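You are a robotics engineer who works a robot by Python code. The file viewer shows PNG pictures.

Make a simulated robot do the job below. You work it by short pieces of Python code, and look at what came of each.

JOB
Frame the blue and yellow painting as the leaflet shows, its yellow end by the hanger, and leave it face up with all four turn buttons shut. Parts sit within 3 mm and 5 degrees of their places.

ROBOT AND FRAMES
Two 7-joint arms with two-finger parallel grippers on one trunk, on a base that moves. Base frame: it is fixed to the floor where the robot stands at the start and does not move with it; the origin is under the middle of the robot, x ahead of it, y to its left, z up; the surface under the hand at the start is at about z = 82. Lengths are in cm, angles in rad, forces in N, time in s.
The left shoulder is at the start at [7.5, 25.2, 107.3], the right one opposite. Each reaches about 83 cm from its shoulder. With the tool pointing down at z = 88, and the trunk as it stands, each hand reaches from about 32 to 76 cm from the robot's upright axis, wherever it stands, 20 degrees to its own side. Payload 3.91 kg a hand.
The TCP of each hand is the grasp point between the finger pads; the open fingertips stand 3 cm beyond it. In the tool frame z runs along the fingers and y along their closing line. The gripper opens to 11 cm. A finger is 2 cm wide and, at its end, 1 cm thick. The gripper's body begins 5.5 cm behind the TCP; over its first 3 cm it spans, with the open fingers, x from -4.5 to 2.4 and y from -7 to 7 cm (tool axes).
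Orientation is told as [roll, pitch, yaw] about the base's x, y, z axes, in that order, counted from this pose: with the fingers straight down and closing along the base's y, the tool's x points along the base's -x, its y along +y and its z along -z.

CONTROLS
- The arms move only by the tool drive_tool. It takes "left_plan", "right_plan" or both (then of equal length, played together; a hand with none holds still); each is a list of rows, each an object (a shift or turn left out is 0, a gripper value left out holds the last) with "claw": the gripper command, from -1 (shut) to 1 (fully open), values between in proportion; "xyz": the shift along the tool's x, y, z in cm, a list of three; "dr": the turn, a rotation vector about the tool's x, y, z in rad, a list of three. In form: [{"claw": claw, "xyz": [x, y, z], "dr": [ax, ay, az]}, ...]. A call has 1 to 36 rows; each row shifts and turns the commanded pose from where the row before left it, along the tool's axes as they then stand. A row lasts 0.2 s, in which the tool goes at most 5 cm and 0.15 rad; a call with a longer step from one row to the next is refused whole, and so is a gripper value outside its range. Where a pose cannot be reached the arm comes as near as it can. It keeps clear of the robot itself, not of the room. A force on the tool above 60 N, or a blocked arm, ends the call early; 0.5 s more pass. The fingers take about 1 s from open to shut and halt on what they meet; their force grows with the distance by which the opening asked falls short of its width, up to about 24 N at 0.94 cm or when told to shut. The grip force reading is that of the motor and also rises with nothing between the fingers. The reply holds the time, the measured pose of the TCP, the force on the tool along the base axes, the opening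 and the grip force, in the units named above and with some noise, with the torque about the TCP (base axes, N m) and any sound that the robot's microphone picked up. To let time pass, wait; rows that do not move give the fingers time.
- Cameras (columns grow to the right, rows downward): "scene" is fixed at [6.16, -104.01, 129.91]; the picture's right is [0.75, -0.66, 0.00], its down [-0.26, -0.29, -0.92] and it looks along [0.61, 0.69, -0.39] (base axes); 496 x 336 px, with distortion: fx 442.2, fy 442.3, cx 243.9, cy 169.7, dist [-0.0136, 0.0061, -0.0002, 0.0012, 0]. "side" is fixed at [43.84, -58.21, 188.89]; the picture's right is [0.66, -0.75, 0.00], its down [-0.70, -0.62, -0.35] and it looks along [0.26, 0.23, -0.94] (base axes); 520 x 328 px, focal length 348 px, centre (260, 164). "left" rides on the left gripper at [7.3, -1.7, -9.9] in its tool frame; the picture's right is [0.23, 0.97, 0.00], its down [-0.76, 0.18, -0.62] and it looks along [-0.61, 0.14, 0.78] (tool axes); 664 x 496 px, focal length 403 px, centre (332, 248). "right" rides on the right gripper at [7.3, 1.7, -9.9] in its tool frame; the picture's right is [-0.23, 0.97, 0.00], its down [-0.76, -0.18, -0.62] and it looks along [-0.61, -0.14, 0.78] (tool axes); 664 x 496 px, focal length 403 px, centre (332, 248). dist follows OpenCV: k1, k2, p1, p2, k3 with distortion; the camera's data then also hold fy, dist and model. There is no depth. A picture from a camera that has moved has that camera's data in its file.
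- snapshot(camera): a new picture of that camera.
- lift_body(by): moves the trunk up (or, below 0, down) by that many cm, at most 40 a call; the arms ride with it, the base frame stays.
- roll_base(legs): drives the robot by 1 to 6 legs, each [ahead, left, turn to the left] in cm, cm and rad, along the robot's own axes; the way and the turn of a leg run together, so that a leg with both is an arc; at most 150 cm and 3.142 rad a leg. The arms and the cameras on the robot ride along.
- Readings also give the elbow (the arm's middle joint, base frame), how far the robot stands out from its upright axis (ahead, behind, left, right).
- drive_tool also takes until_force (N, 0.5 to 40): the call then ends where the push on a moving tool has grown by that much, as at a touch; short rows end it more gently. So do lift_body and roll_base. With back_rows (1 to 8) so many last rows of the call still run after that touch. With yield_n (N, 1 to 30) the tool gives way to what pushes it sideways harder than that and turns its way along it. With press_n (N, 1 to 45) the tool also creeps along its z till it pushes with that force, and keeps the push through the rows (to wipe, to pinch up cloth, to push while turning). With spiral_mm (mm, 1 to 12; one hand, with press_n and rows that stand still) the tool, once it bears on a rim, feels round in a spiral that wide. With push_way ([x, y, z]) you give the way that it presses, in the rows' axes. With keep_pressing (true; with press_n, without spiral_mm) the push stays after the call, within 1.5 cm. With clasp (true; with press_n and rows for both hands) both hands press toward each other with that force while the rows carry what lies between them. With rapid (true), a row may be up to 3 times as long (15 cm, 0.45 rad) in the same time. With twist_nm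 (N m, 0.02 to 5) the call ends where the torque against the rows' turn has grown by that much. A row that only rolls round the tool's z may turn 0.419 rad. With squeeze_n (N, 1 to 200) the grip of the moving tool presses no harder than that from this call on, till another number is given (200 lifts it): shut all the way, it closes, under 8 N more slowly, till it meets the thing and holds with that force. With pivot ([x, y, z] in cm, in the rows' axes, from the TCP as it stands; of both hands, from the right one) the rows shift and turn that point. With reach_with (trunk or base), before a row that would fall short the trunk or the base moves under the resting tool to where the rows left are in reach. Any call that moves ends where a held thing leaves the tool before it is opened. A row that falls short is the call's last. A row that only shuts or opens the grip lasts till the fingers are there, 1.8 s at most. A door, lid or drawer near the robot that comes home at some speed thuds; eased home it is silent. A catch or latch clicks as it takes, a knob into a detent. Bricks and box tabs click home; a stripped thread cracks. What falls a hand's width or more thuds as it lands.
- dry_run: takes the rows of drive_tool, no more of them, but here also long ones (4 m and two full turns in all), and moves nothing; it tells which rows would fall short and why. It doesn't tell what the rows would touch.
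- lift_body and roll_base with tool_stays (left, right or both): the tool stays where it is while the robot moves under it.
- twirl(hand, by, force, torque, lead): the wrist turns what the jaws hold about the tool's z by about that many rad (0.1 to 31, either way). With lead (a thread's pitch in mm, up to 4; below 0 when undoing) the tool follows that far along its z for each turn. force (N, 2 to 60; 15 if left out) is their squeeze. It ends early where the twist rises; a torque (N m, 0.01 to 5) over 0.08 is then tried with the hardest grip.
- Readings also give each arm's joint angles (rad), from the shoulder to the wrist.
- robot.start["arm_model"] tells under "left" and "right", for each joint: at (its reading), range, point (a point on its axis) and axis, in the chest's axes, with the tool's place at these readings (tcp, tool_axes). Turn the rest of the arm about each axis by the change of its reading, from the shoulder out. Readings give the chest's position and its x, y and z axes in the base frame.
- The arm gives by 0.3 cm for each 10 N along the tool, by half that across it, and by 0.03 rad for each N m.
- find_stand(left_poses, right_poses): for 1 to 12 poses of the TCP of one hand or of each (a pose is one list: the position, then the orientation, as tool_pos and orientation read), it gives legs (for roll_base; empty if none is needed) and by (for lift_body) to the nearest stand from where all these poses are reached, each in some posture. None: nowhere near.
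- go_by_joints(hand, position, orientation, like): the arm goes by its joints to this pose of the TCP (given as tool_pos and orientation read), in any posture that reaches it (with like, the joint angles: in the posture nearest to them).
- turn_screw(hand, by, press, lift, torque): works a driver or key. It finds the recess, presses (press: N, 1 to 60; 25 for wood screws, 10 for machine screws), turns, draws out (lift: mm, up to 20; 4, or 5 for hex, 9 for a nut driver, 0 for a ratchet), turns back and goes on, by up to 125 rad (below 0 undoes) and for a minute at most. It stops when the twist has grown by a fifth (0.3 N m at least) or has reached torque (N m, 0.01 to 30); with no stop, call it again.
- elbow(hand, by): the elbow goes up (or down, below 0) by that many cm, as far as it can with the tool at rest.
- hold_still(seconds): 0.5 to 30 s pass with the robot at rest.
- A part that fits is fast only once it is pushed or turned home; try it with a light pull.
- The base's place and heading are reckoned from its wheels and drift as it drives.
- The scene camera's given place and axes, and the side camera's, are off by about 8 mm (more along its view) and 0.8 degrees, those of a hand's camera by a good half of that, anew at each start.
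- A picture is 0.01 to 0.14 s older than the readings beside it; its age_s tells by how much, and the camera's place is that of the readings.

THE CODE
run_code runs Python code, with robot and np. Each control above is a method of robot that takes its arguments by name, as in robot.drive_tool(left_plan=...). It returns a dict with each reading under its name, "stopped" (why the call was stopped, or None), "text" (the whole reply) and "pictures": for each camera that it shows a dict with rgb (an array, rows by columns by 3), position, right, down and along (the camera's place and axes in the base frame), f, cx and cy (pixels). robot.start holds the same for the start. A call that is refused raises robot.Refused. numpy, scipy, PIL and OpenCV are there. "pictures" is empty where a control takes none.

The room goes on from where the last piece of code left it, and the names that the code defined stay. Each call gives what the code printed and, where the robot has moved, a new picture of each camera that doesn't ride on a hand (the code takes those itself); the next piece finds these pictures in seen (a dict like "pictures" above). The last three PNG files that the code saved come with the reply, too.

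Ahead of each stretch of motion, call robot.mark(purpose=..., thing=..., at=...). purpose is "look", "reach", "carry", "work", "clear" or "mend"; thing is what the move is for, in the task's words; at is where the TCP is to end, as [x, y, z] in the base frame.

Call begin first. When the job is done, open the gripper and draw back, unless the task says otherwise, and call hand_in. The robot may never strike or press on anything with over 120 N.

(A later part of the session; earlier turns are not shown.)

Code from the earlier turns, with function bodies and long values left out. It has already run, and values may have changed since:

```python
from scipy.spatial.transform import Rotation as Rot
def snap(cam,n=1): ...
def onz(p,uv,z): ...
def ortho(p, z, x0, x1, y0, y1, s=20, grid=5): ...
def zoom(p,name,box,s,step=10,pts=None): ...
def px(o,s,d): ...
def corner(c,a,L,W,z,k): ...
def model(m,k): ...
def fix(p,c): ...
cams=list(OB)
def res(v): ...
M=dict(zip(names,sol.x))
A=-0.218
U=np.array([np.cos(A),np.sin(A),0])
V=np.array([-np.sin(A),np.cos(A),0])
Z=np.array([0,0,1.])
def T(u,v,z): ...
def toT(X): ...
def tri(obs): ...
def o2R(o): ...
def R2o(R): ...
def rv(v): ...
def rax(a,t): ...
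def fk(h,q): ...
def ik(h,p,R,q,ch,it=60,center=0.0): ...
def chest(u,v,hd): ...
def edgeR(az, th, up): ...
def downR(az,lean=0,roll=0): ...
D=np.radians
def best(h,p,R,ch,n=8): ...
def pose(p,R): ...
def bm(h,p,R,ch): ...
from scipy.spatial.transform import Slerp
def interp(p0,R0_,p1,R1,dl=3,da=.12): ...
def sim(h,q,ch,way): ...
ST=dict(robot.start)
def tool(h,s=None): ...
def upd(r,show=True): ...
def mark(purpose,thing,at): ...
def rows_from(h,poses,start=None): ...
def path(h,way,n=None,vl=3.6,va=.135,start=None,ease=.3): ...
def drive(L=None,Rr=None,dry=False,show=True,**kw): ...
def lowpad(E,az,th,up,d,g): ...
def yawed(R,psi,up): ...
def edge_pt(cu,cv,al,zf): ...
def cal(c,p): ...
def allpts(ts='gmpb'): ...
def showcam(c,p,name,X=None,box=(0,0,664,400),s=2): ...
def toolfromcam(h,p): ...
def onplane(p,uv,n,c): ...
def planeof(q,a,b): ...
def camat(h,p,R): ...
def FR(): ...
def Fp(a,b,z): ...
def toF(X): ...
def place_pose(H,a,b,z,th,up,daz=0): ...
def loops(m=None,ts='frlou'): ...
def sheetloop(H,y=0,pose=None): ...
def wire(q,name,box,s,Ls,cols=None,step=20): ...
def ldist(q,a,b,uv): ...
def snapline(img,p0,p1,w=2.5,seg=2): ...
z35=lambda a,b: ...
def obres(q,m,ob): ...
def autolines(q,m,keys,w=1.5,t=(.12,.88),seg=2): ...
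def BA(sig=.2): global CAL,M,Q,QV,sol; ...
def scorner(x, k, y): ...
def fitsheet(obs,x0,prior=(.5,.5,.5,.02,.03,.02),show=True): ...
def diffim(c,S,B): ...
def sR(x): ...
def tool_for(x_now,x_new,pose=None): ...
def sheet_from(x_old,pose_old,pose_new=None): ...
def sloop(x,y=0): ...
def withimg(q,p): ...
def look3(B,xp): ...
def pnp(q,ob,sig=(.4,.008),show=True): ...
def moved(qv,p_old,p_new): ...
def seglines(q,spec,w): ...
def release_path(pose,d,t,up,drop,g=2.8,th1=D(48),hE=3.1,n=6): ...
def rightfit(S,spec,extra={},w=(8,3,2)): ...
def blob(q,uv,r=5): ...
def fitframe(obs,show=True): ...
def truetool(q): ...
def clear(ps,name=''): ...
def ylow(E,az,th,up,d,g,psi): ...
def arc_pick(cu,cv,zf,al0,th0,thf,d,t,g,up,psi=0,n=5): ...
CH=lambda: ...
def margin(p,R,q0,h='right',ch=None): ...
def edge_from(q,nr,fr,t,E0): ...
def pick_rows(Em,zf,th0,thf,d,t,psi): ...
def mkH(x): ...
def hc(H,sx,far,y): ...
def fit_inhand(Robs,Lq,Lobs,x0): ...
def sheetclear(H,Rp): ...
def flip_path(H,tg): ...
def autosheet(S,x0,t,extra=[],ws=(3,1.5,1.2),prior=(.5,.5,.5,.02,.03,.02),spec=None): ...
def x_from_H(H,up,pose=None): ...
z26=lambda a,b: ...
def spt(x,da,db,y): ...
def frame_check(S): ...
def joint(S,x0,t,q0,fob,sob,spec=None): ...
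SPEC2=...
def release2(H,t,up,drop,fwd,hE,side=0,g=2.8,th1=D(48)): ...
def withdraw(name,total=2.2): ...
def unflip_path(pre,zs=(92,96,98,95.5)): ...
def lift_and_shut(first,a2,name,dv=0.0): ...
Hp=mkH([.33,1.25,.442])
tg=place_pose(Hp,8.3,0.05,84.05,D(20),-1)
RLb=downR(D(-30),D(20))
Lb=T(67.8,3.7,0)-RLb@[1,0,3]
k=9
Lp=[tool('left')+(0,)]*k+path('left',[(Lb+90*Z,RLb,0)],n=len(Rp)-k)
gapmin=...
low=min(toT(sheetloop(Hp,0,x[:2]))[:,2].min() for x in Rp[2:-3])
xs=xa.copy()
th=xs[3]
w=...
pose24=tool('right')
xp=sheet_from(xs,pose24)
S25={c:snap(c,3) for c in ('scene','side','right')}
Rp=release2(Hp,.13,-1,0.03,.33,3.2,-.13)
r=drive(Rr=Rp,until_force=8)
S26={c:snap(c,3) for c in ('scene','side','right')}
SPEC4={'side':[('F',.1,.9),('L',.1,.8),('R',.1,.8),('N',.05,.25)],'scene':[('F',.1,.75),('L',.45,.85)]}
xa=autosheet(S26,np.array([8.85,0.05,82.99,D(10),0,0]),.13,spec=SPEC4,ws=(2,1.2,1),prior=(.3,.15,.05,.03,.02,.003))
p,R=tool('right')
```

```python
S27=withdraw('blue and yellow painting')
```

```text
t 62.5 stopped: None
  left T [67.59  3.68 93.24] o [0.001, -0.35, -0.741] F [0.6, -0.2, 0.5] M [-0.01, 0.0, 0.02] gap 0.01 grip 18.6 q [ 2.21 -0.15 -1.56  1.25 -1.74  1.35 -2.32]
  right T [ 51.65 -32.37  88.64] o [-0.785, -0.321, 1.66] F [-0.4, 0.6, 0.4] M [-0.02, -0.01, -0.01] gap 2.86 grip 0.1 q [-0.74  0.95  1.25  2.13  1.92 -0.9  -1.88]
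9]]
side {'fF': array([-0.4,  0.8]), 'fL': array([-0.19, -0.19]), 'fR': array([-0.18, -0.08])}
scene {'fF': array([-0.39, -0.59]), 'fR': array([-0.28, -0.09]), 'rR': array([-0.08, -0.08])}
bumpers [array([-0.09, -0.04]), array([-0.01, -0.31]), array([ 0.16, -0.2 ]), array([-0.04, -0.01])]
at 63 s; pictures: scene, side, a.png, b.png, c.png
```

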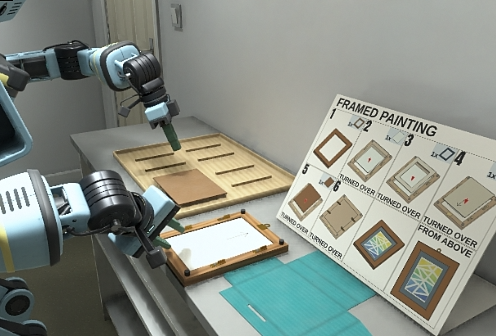

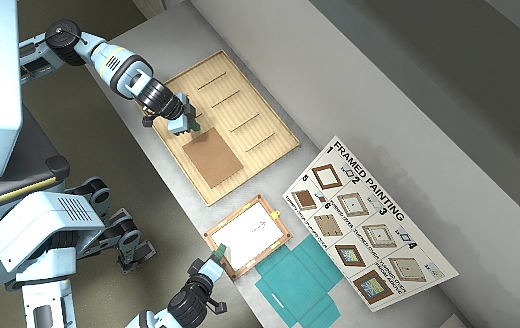

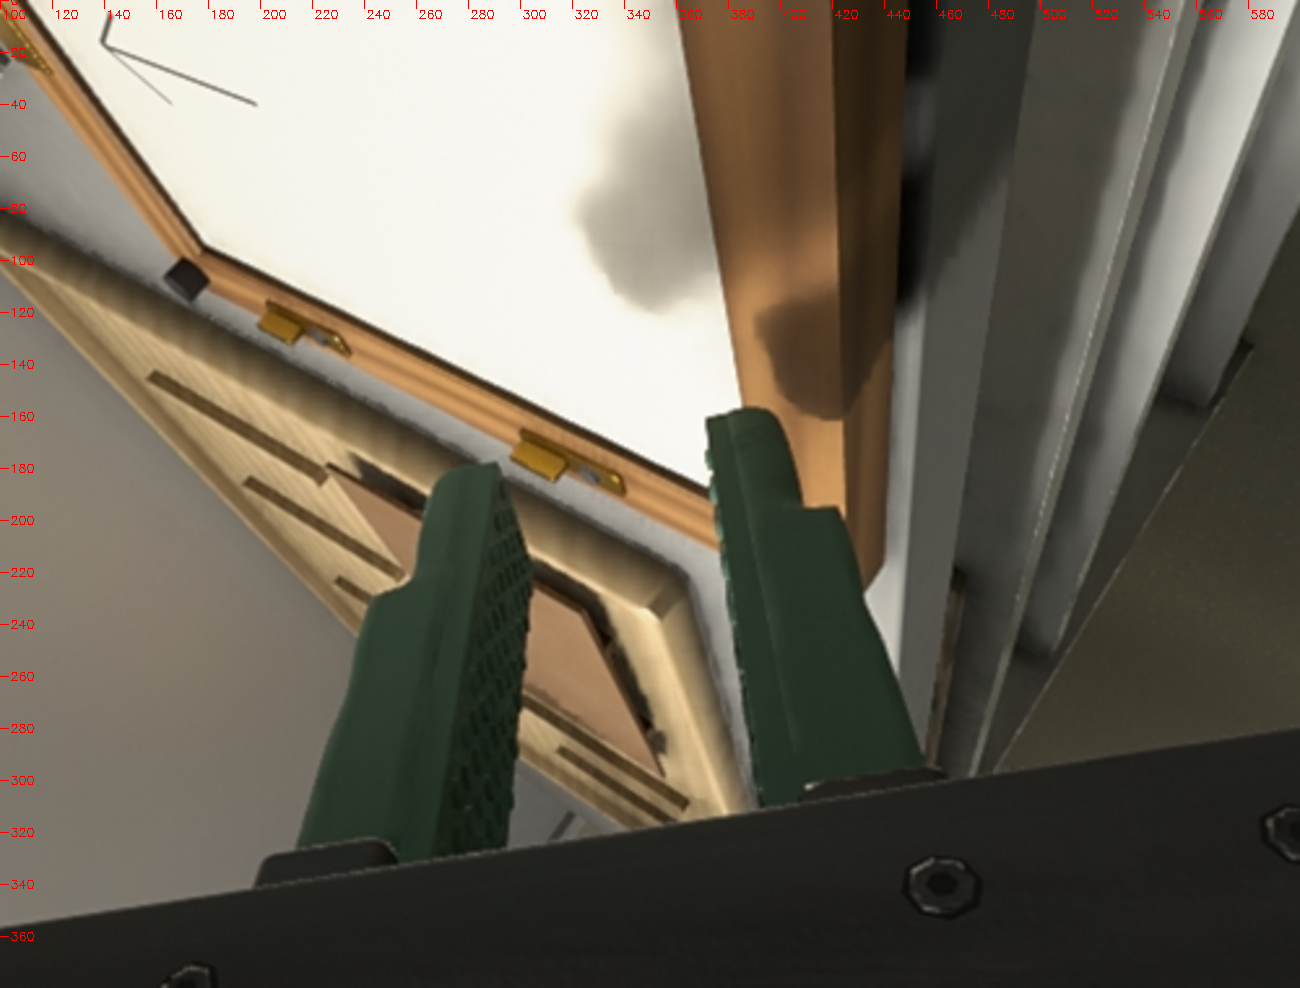

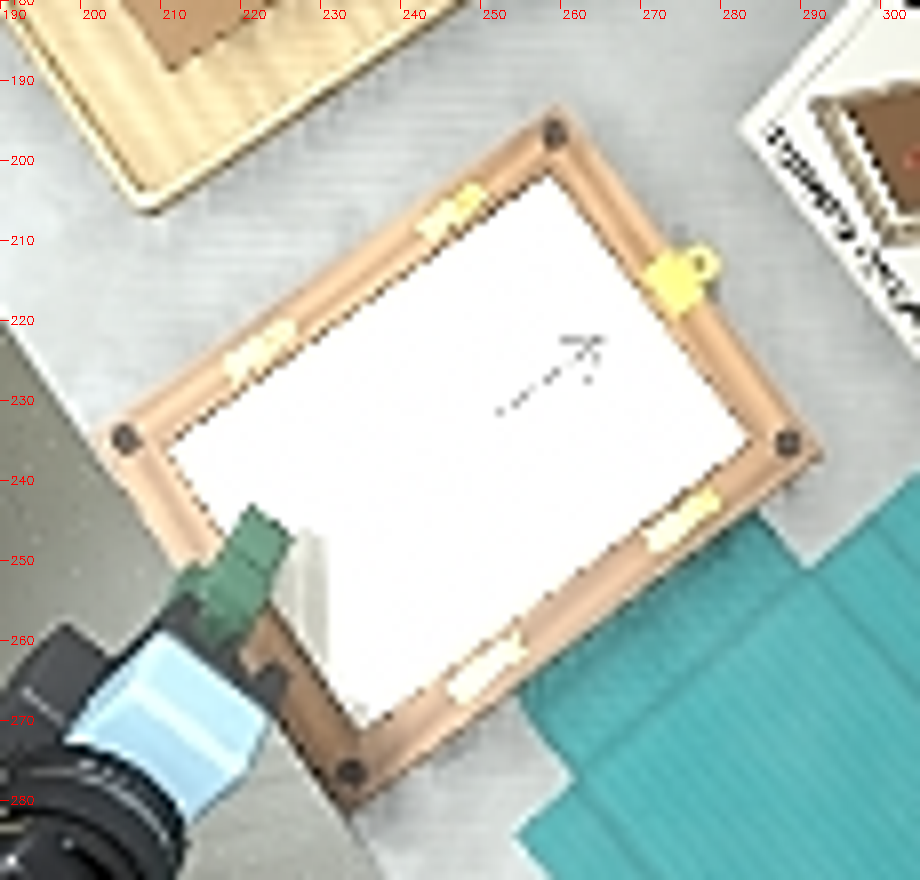

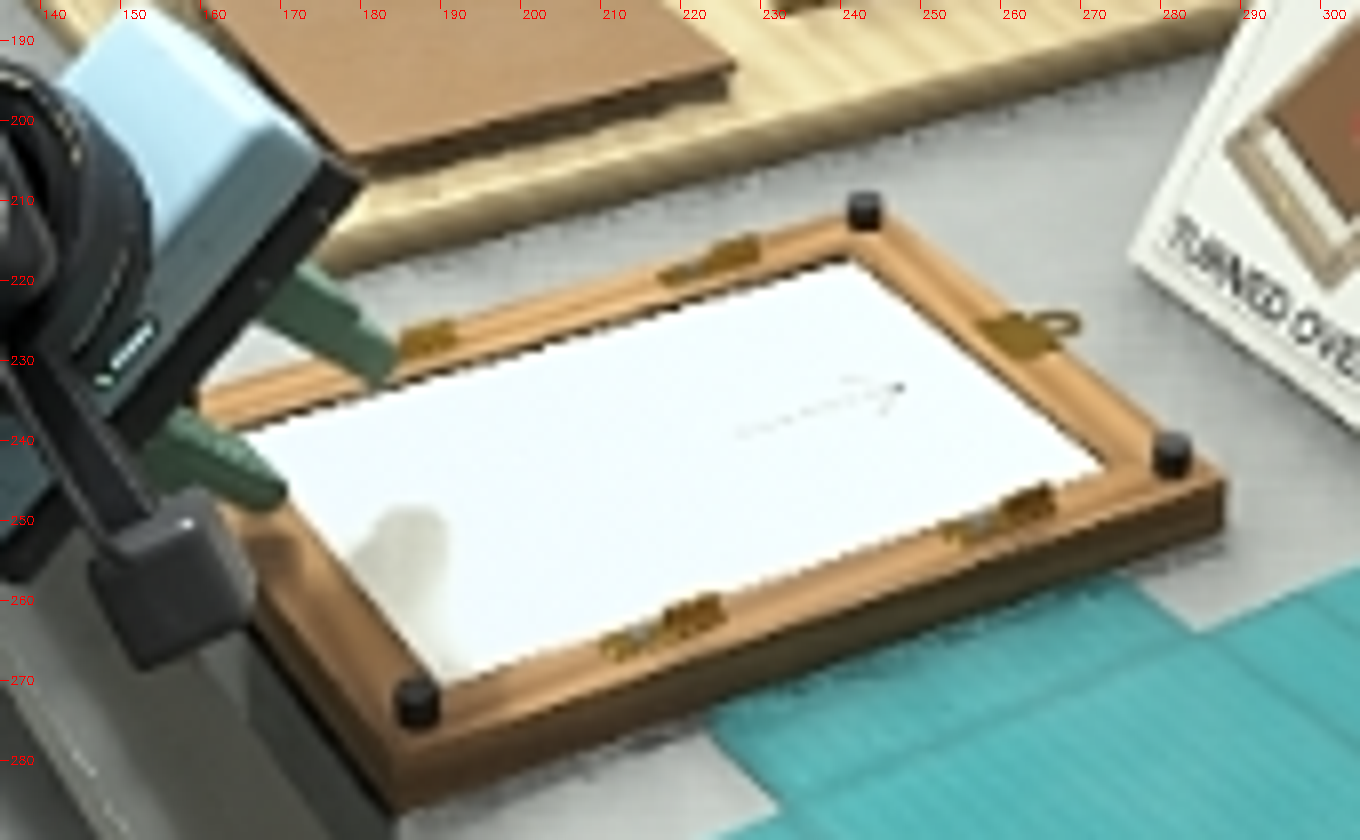

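```python
bu,bv=68.04,-4.70
E=edge_pt(bu,bv,D(11.2),82.35)
for up,psi in[(-1,0),(-1,10),(1,0),(1,10)]:
    ps=D(psi); pre=ylow(E-1.0*Z,D(90),D(38),up,-1.8,3.0,ps); ins=ylow(E-.4*Z,D(90),D(38),up,2.0,3.0,ps); arc=arc_pick(bu,bv,82.35,D(11.2),D(38),D(27),1.9,.2,3,up,ps)
    Hb=mkH([0,1.1,-ps*up]); tg=place_pose(Hb,8.3,0,84,D(20),up); p,R=tool('right')
    rel=ylow(Fp(-11,0,86.2),M['fa']-A,D(48),up,1.9,2.8,ps)
    w=[(p+4*Z,R),pre,ins,arc[-1],(arc[-1][0]+4*Z,arc[-1][1]),tg,rel]
    print(up,psi,toT(tg[1][:,2]),end=' '); drive(Rr=w,dry=True)
    sim('right',np.array(ST['right_joint angles']),CH(),[(str(i),x[0],x[1]) for i,x in enumerate(w)])
```

```text
-1 0 [ 0.94   0.005 -0.342] every row is in reach
   0 [-0.64  0.95  1.33  2.14  1.9  -1.06 -1.78] min 0.37 err 0.0 elbow [ 10. -39. 100.]
   1 [-1.    1.89  1.34  1.51  2.52 -1.17 -3.  ] min 0.0 err 0.097 elbow [ 39. -38. 107.]
   2 [-1.13  1.92  1.47  1.56  2.46 -1.1  -3.  ] min 0.0 err 0.06 elbow [ 40. -38. 105.]
   3 [-1.15  1.9   1.57  1.54  2.65 -1.15 -3.  ] min 0.0 err 0.101 elbow [ 39. -38. 105.]
   4 [-1.11  1.89  1.58  1.56  2.63 -1.19 -3.  ] min 0.0 err 0.054 elbow [ 39. -38. 106.]
   5 [-0.48  0.67  0.98  2.42  0.92 -0.53 -1.36] min 0.0 err 0.007 elbow [  5. -33.  93.]
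   6 [-0.53  0.89  1.12  2.4   1.12 -1.05 -1.26] min 0.09 err 0.0 elbow [  9. -38.  97.]
-1 10 [ 0.925  0.178 -0.337] every row is in reach
   0 [-0.64  0.95  1.33  2.14  1.9  -1.06 -1.78] min 0.37 err 0.0 elbow [ 10. -39. 100.]
   1 [-1.14  2.02  1.54  1.32  2.48 -1.44 -3.  ] min 0.0 err 0.094 elbow [ 42. -36. 105.]
   2 [-1.15  2.03  1.53  1.4   2.47 -1.34 -3.  ] min 0.0 err 0.066 elbow [ 42. -36. 105.]
   3 [-1.15  2.01  1.6   1.38  2.65 -1.38 -3.  ] min 0.0 err 0.114 elbow [ 42. -36. 105.]
   4 [-1.15  2.    1.66  1.4   2.63 -1.42 -3.  ] min 0.0 err 0.069 elbow [ 42. -37. 105.]
   5 [-0.62  0.75  1.06  2.31  1.51 -0.39 -1.84] min 0.0 err 0.02 elbow [  5. -35.  97.]
   6 [-0.62  0.9   1.19  2.29  1.42 -0.94 -1.5 ] min 0.2 err 0.0 elbow [  9. -38.  99.]
1 0 [ 0.94   0.005 -0.342] every row is in reach
   0 [-0.64  0.95  1.33  2.14  1.9  -1.06 -1.78] min 0.37 err 0.0 elbow [ 10. -39. 100.]
   1 [-0.74  1.93  0.99  1.51  2.66 -1.12 -0.05] min 0.2 err 0.0 elbow [ 39. -38. 110.]
   2 [-0.81  1.96  1.04  1.56  2.65 -1.03 -0.02] min 0.21 err 0.0 elbow [ 40. -37. 109.]
   3 [-0.89  1.93  1.17  1.54  2.8  -1.1  -0.09] min 0.06 err 0.0 elbow [ 40. -38. 108.]
   4 [-0.83  1.9   1.22  1.56  2.76 -1.14  0.02] min 0.08 err 0.0 elbow [ 39. -38. 109.]
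   5 [-0.48  0.67  0.99  2.42  0.92 -0.52  1.79] min 0.1 err 0.0 elbow [  5. -33.  93.]
   6 [-0.52  0.88  1.12  2.4   1.12 -1.05  1.87] min 0.09 err 0.0 elbow [  9. -38.  97.]
1 10 [ 0.925  0.178 -0.337] every row is in reach
   0 [-0.64  0.95  1.33  2.14  1.9  -1.06 -1.78] min 0.37 err 0.0 elbow [ 10. -39. 100.]
   1 [-0.83  2.06  1.06  1.32  2.7  -1.35 -0.09] min 0.16 err 0.0 elbow [ 43. -36. 109.]
   2 [-0.89  2.06  1.11  1.4   2.67 -1.26 -0.05] min 0.18 err 0.0 elbow [ 43. -35. 108.]
   3 [-0.95  2.03  1.22  1.38  2.81 -1.33 -0.1 ] min 0.06 err 0.0 elbow [ 42. -36. 107.]
   4 [-0.9   2.01  1.28  1.4   2.78 -1.37  0.  ] min 0.07 err 0.0 elbow [ 42. -36. 108.]
   5 [-0.75  0.8   1.09  2.31  1.54 -0.27  1.32] min 0.1 err 0.0 elbow [  5. -36. 100.]
   6 [-0.66  0.91  1.21  2.29  1.43 -0.91  1.65] min 0.2 err 0.0 elbow [  9. -38. 100.]
at 63 s; pictures: scene, side
```

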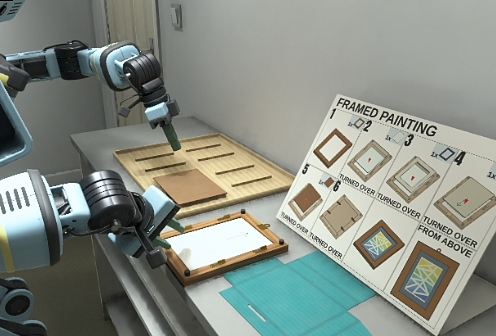

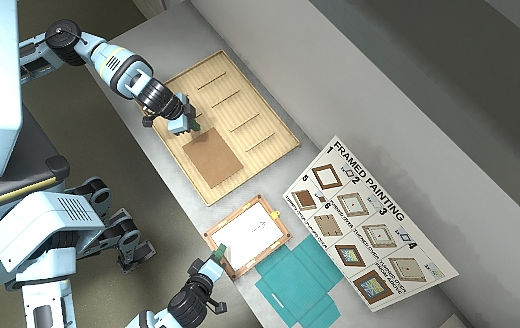

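```python
pre=ylow(E-1.0*Z,D(90),D(38),1,-1.8,3.0,0)
p,R=tool('right'); sl=Slerp([0,1],Rot.from_matrix([R,pre[1]])); a=toT(p); b=toT(pre[0])
w=[(T(*(a+(b-a)*f)[:2],z),sl(fr).as_matrix(),3.0) for f,fr,z in[(.04,.02,91.5),(.5,.52,95),(.88,.92,92)]]+[pre]
Rp=path('right',w); clear(Rp[1:]); print(len(Rp))
Lp=[tool('left')+(0,)]*(len(Rp)-6)+path('left',[(Lb+84.5*Z,RLb,0)],n=6)
r=drive(Lp,Rp,dry=True)
if 'every row' in r['text']:
    mark('reach','backing',pre[0]); r=drive(Lp,Rp); print(toT(pre[0]))
    S28={c:snap(c,2) for c in cams}
    showcam('left',S28['left'],'a.png',allpts('b')); showcam('right',S28['right'],'b.png',allpts('b'))
```

```text
lowest body z over table 86.8, leaflet gap 10.0
17
every row is in reach
t 66.4 stopped: None
  left T [67.77  3.68 87.41] o [0.003, -0.35, -0.741] F [-0.8, 0.0, -0.6] M [-0.01, -0.02, -0.02] gap 0.01 grip 18.9 q [ 2.12 -0.15 -1.64  1.25 -1.82  1.27 -2.3 ]
  right T [ 68.17 -16.24  88.94] o [0.91, 0.005, -0.213] F [-1.0, -0.2, -0.4] M [-0.02, 0.0, -0.02] gap 2.86 grip 0.0 q [-0.93  1.91  1.25  1.5   2.57 -1.17  0.01]
[ 68.04  -16.096  88.935]
at 66 s; pictures: scene, side, a.png, b.png
```

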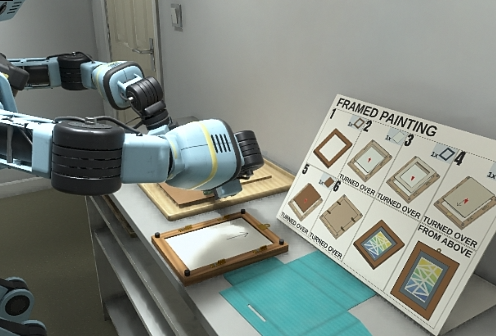

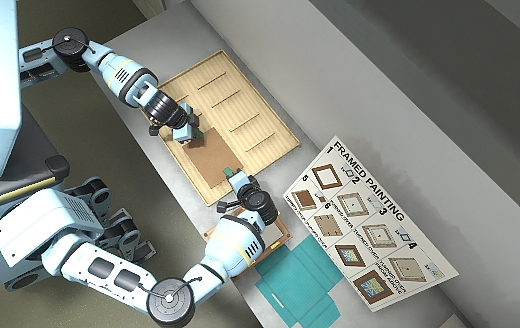

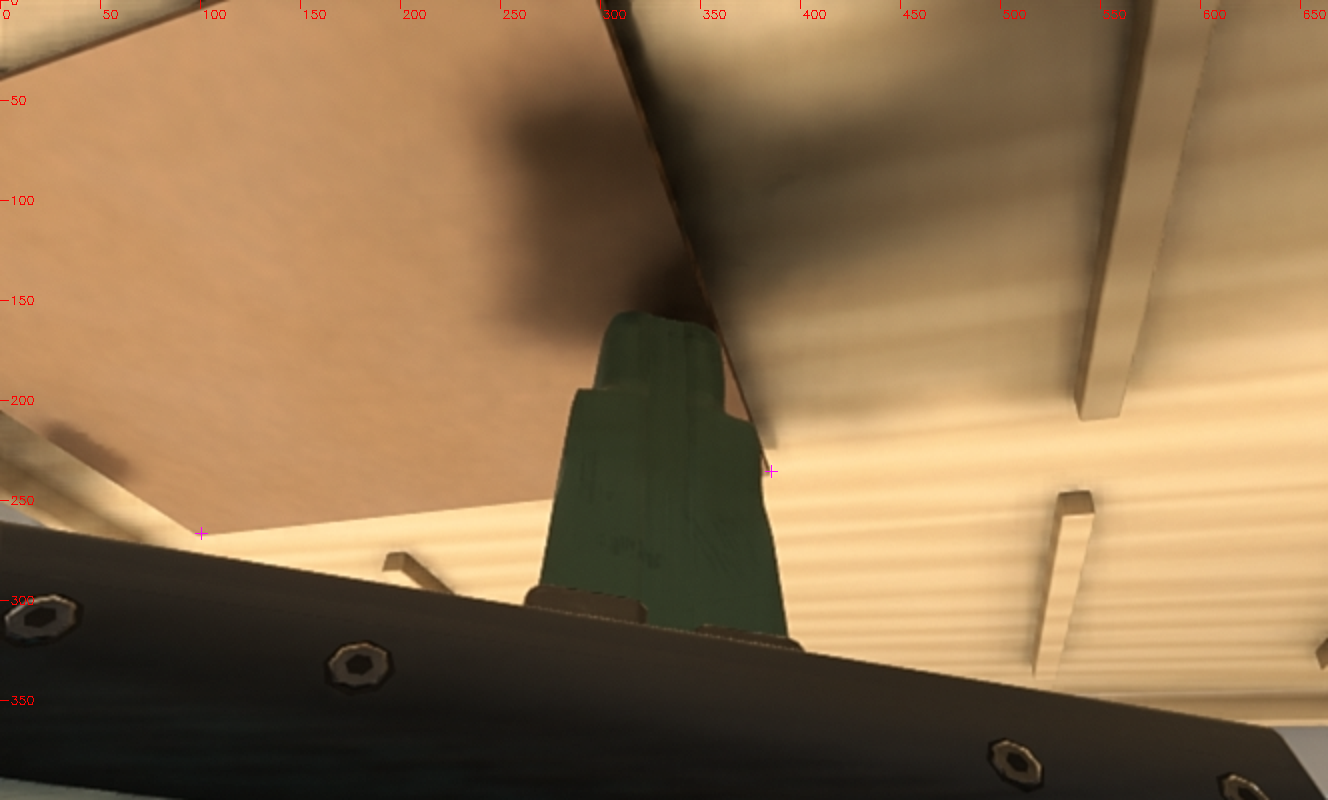

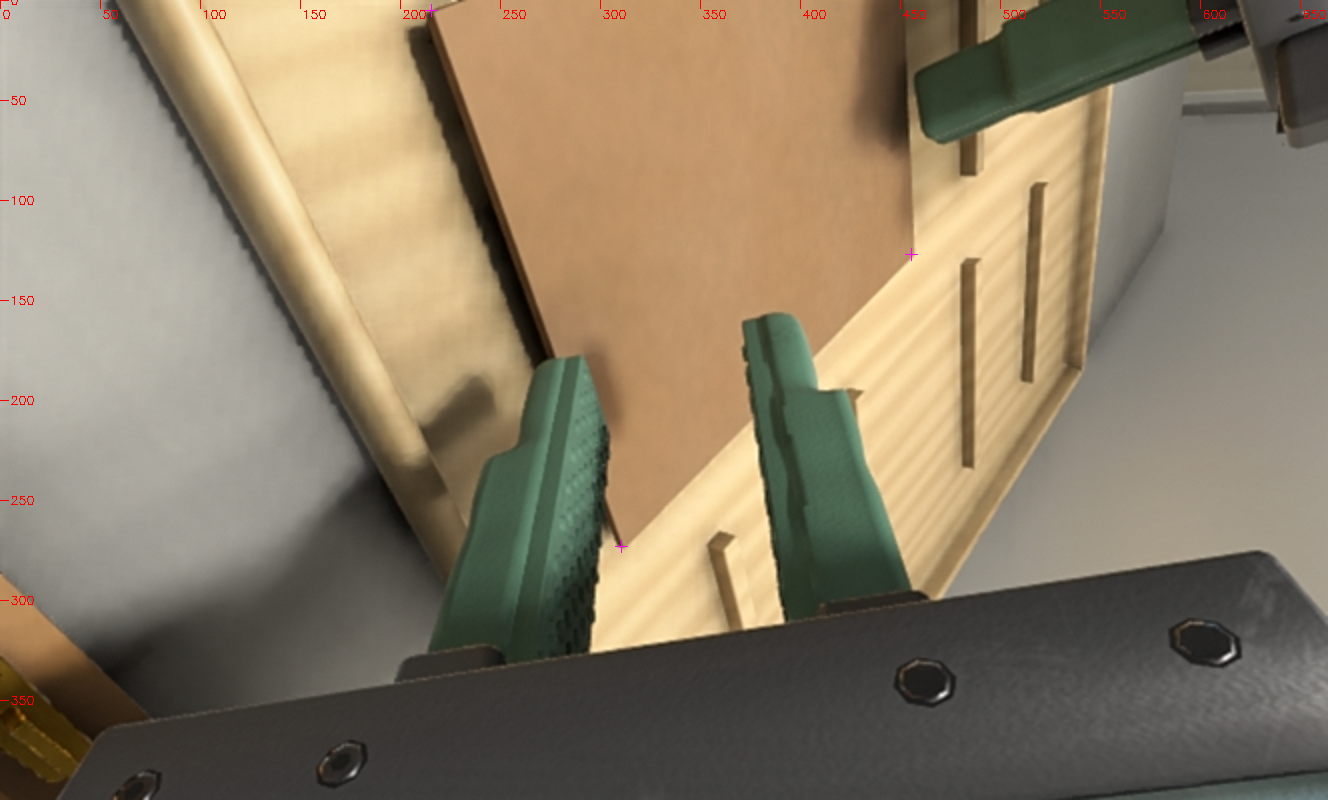

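```python
Lp=[(Lb+z*Z+.05*V,RLb,0) for z in [84.0,83.65,83.45]+list(np.arange(83.3,82.3,-.11))]
mark('work','backing',Lb+82.9*Z)
r=drive(Lp,until_force=4); pl,Rl=tool('left'); print(toT(pl+Rl@[1,0,3]))
S29={c:snap(c,2) for c in ('right',)}
EP=np.array([E+U*k for k in(-6.34,-3,0,6.34)])
showcam('right',S29['right'],'b.png',EP)
```

```text
t 69.3 stopped: stopped in row 12 (left hand): the force on the tool changed by as much as was asked; the commanded pose now lies on the row's line, as far along as the tool got
  left T [67.69  3.99 85.99] o [-0.008, -0.351, -0.745] F [-0.8, 1.1, 1.6] M [-0.03, 0.01, 0.01] gap 0.01 grip 19.0 q [ 2.09 -0.14 -1.65  1.26 -1.83  1.24 -2.3 ]
  right T [ 68.14 -16.27  88.96] o [0.91, 0.001, -0.214] F [-0.8, -0.1, 0.5] M [0.03, 0.02, 0.01] gap 2.86 grip 0.1 q [-0.93  1.91  1.25  1.5   2.57 -1.17  0.01]
[67.756  3.927 82.829]
at 69 s; pictures: scene, side, b.png
```

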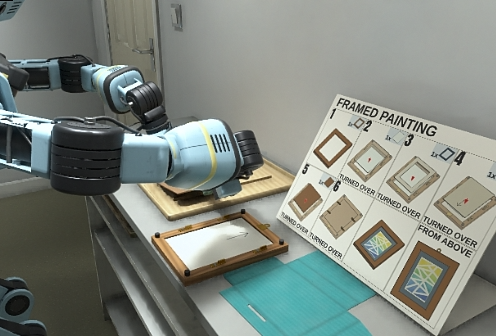

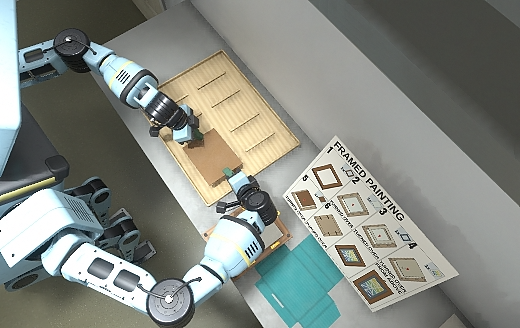

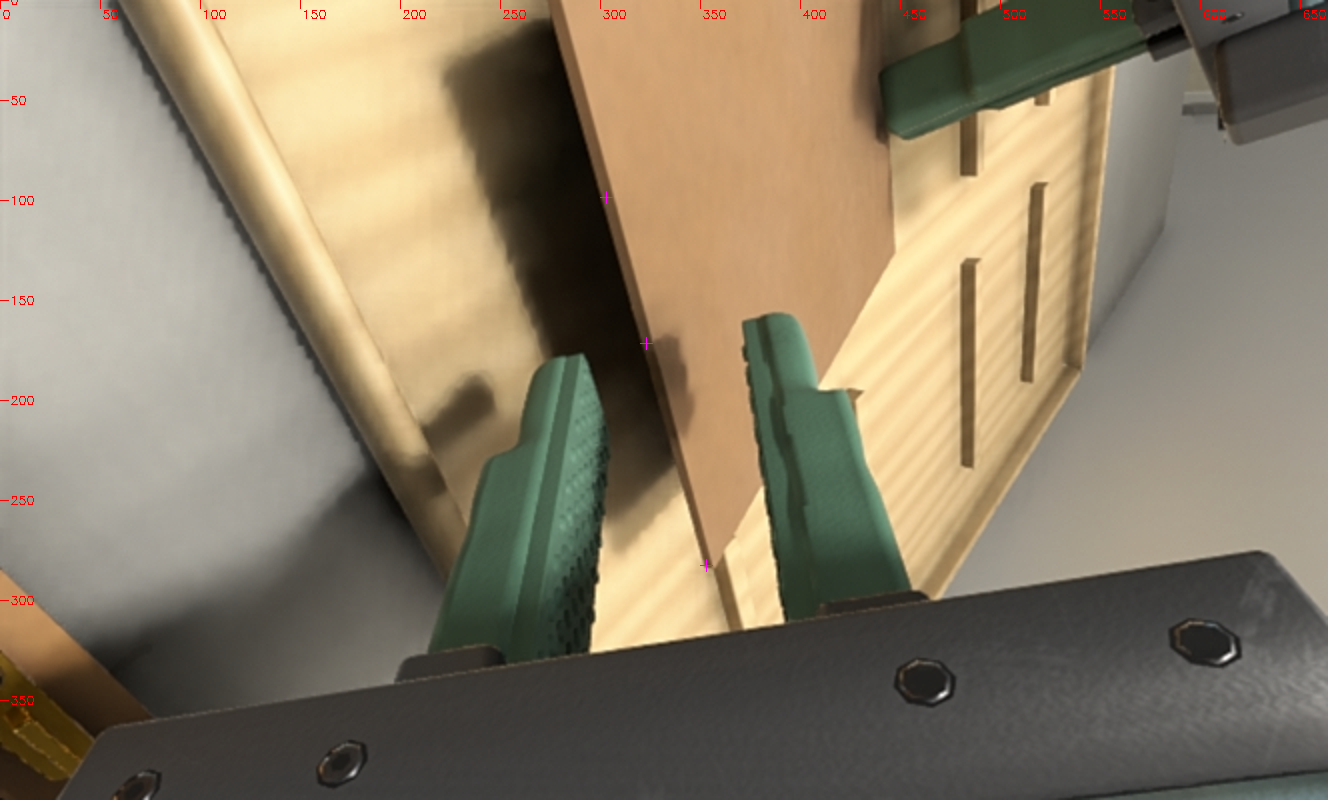

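```python
a1,a2=pick_rows(E,82.35,D(38),D(27),1.9,.2,0)
mark('reach','backing',a1[-1][0]); r=drive(Rr=a1)
lift_and_shut(ylow(E-.15*Z,D(90),D(38),1,1.95,3.0,0),a2,'backing')
S30={c:snap(c,2) for c in ('left','right')}
Hb=mkH([0,1.1,0])
showcam('left',S30['left'],'a.png',sheetloop(Hb,.1)); showcam('right',S30['right'],'b.png',sheetloop(Hb,.1))
```

```text
t 70.4 stopped: None
  left T [67.69  3.98 85.99] o [-0.008, -0.351, -0.745] F [0.2, 0.2, 1.7] M [0.04, -0.04, 0.04] gap 0.01 grip 19.4 q [ 2.09 -0.14 -1.65  1.26 -1.83  1.24 -2.3 ]
  right T [ 68.06 -13.22  87.1 ] o [0.91, 0.001, -0.214] F [-0.5, 0.5, -0.6] M [0.02, 0.0, -0.01] gap 2.86 grip 0.1 q [-0.96  1.94  1.23  1.55  2.57 -1.06  0.02]
t 72.6 stopped: None
  left T [67.82  3.84 94.17] o [-0.008, -0.351, -0.745] F [-0.4, -0.5, -0.4] M [0.03, 0.02, -0.03] gap 0.01 grip 19.1 q [ 2.22 -0.14 -1.55  1.25 -1.73  1.35 -2.33]
  right T [ 68.12 -12.25  91.18] o [1.095, -0.004, -0.224] F [0.9, -1.0, 0.0] M [0.05, -0.01, -0.03] gap 0.24 grip 24.2 q [-0.98  1.92  1.28  1.55  2.75 -1.1  -0.05]
[ 68.04  -12.471  91.103]
at 73 s; pictures: scene, side, a.png, b.png
```

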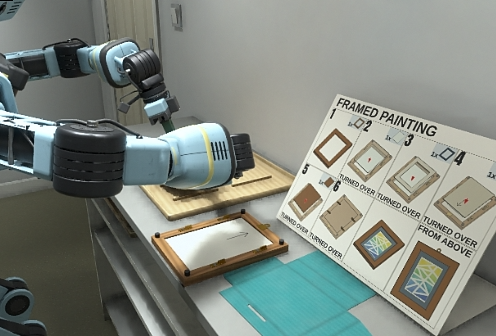

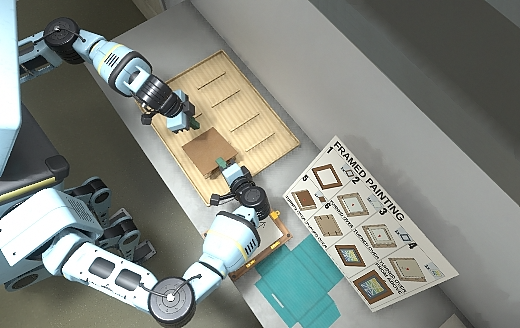

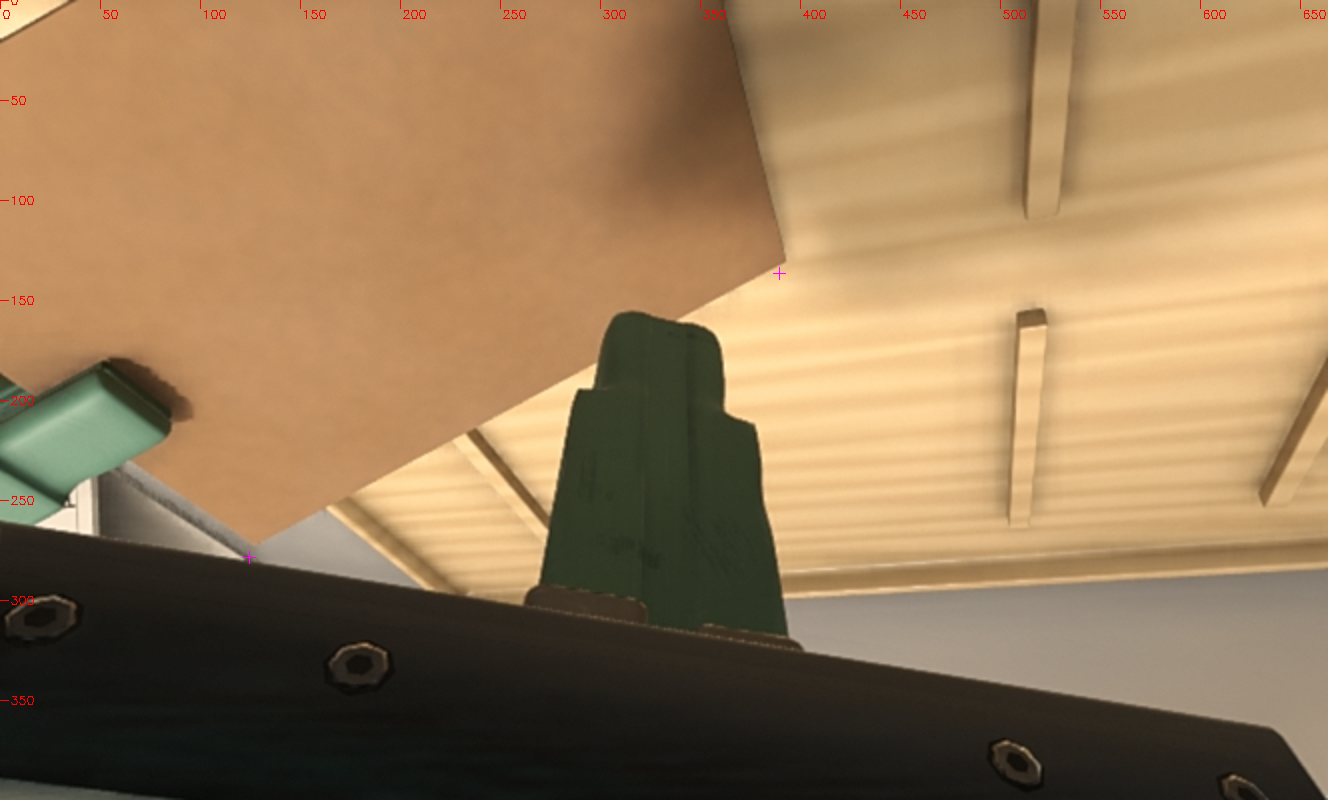

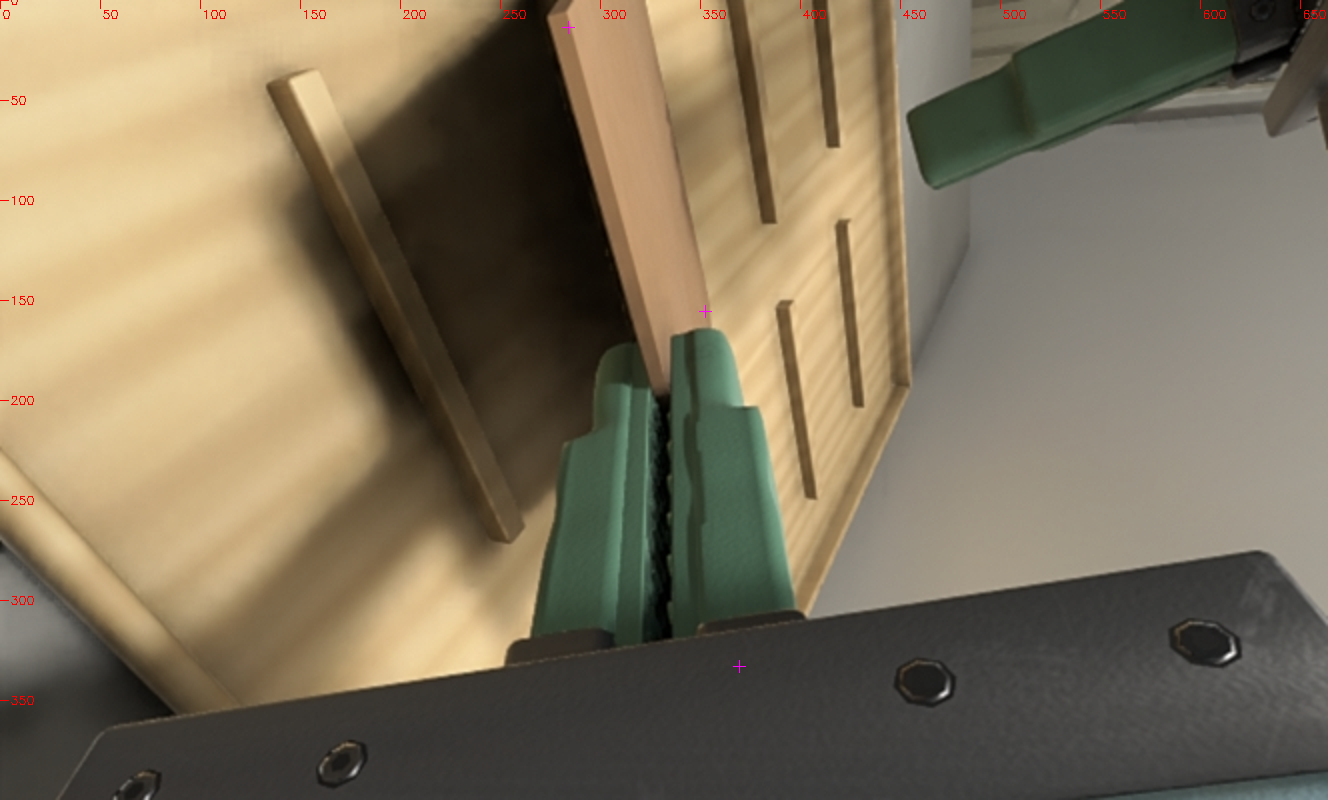

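```python
Hb=mkH([.17,1.22,0])
tg=place_pose(Hb,8.35,0,84.05,D(20),1)
pr,Rr_=tool('right')
w=[(pr+3*Z-.5*V,Rr_,0),(T(60,-23,96),edgeR(D(47),D(23),1),0),(tg[0]+2.5*Z+.8*V+.3*U,rv([0,0,.05])@tg[1],0),tg]
Rp=path('right',w,vl=3.5); sheetclear(Hb,Rp)
r=drive(Rr=Rp,dry=True)
if 'every row' in r['text']:
    mark('carry','backing',tg[0]); r=drive(Rr=Rp); print(toT(tg[0]),R2o(tg[1]))
    S31={c:snap(c,3) for c in ('scene','side','right')}
    frame_check(S31)
    x0=x_from_H(Hb,1); print(x0)
    wire(cal('right',S31['right']),'a.png',(0,0,450,380),3,loops(ts='fr')+[sheetloop(Hb)])
    wire(cal('side',S31['side']),'b.png',(190,180,305,290),10,[sloop(x0-[0,0,.35,0,0,0])])
    wire(cal('scene',S31['scene']),'c.png',(135,185,305,290),8,[sloop(x0-[0,0,.35,0,0,0])])
```

```text
sheet lowest [84.1 85.7 86.6 87.3 87.8 88.3 88.6 88.6 88.5 88.2 87.6 86.9 85.6 84. ]
leaflet 6.8 max u 77.1 max v [  4.   4.   4.   2.  -0.  -3.  -6.  -9. -12. -16. -19. -23. -25. -26.]
every row is in reach
t 75.9 stopped: None
  left T [67.82  3.83 94.14] o [-0.008, -0.351, -0.745] F [0.3, 0.3, 0.4] M [-0.02, -0.02, 0.01] gap 0.01 grip 18.8 q [ 2.22 -0.14 -1.55  1.25 -1.73  1.35 -2.33]
  right T [ 52.98 -32.11  90.45] o [1.217, 0.005, -1.78] F [-0.4, -0.1, -0.8] M [0.04, 0.02, 0.03] gap 0.24 grip 24.0 q [-0.55  0.7   0.99  2.42  0.87 -0.48  1.87]
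[ 53.011 -32.409  90.538] [ 1.222  0.    -1.784]
side {'fF': array([-0.5,  0.7]), 'fL': array([-0.09, -0.19]), 'fR': array([-0.28, -0.08])}
scene {'fF': array([-0.39, -0.59]), 'fR': array([-0.28, -0.09]), 'rR': array([-0.68, -0.88])}
bumpers [array([-0.07, -0.03]), array([-0.01, -0.31]), array([ 0.16, -0.2 ]), array([ 0.19, -0.14])]
[ 8.287  0.401 83.879  0.354  0.006  0.005]
at 76 s; pictures: scene, side, a.png, b.png, c.png
```

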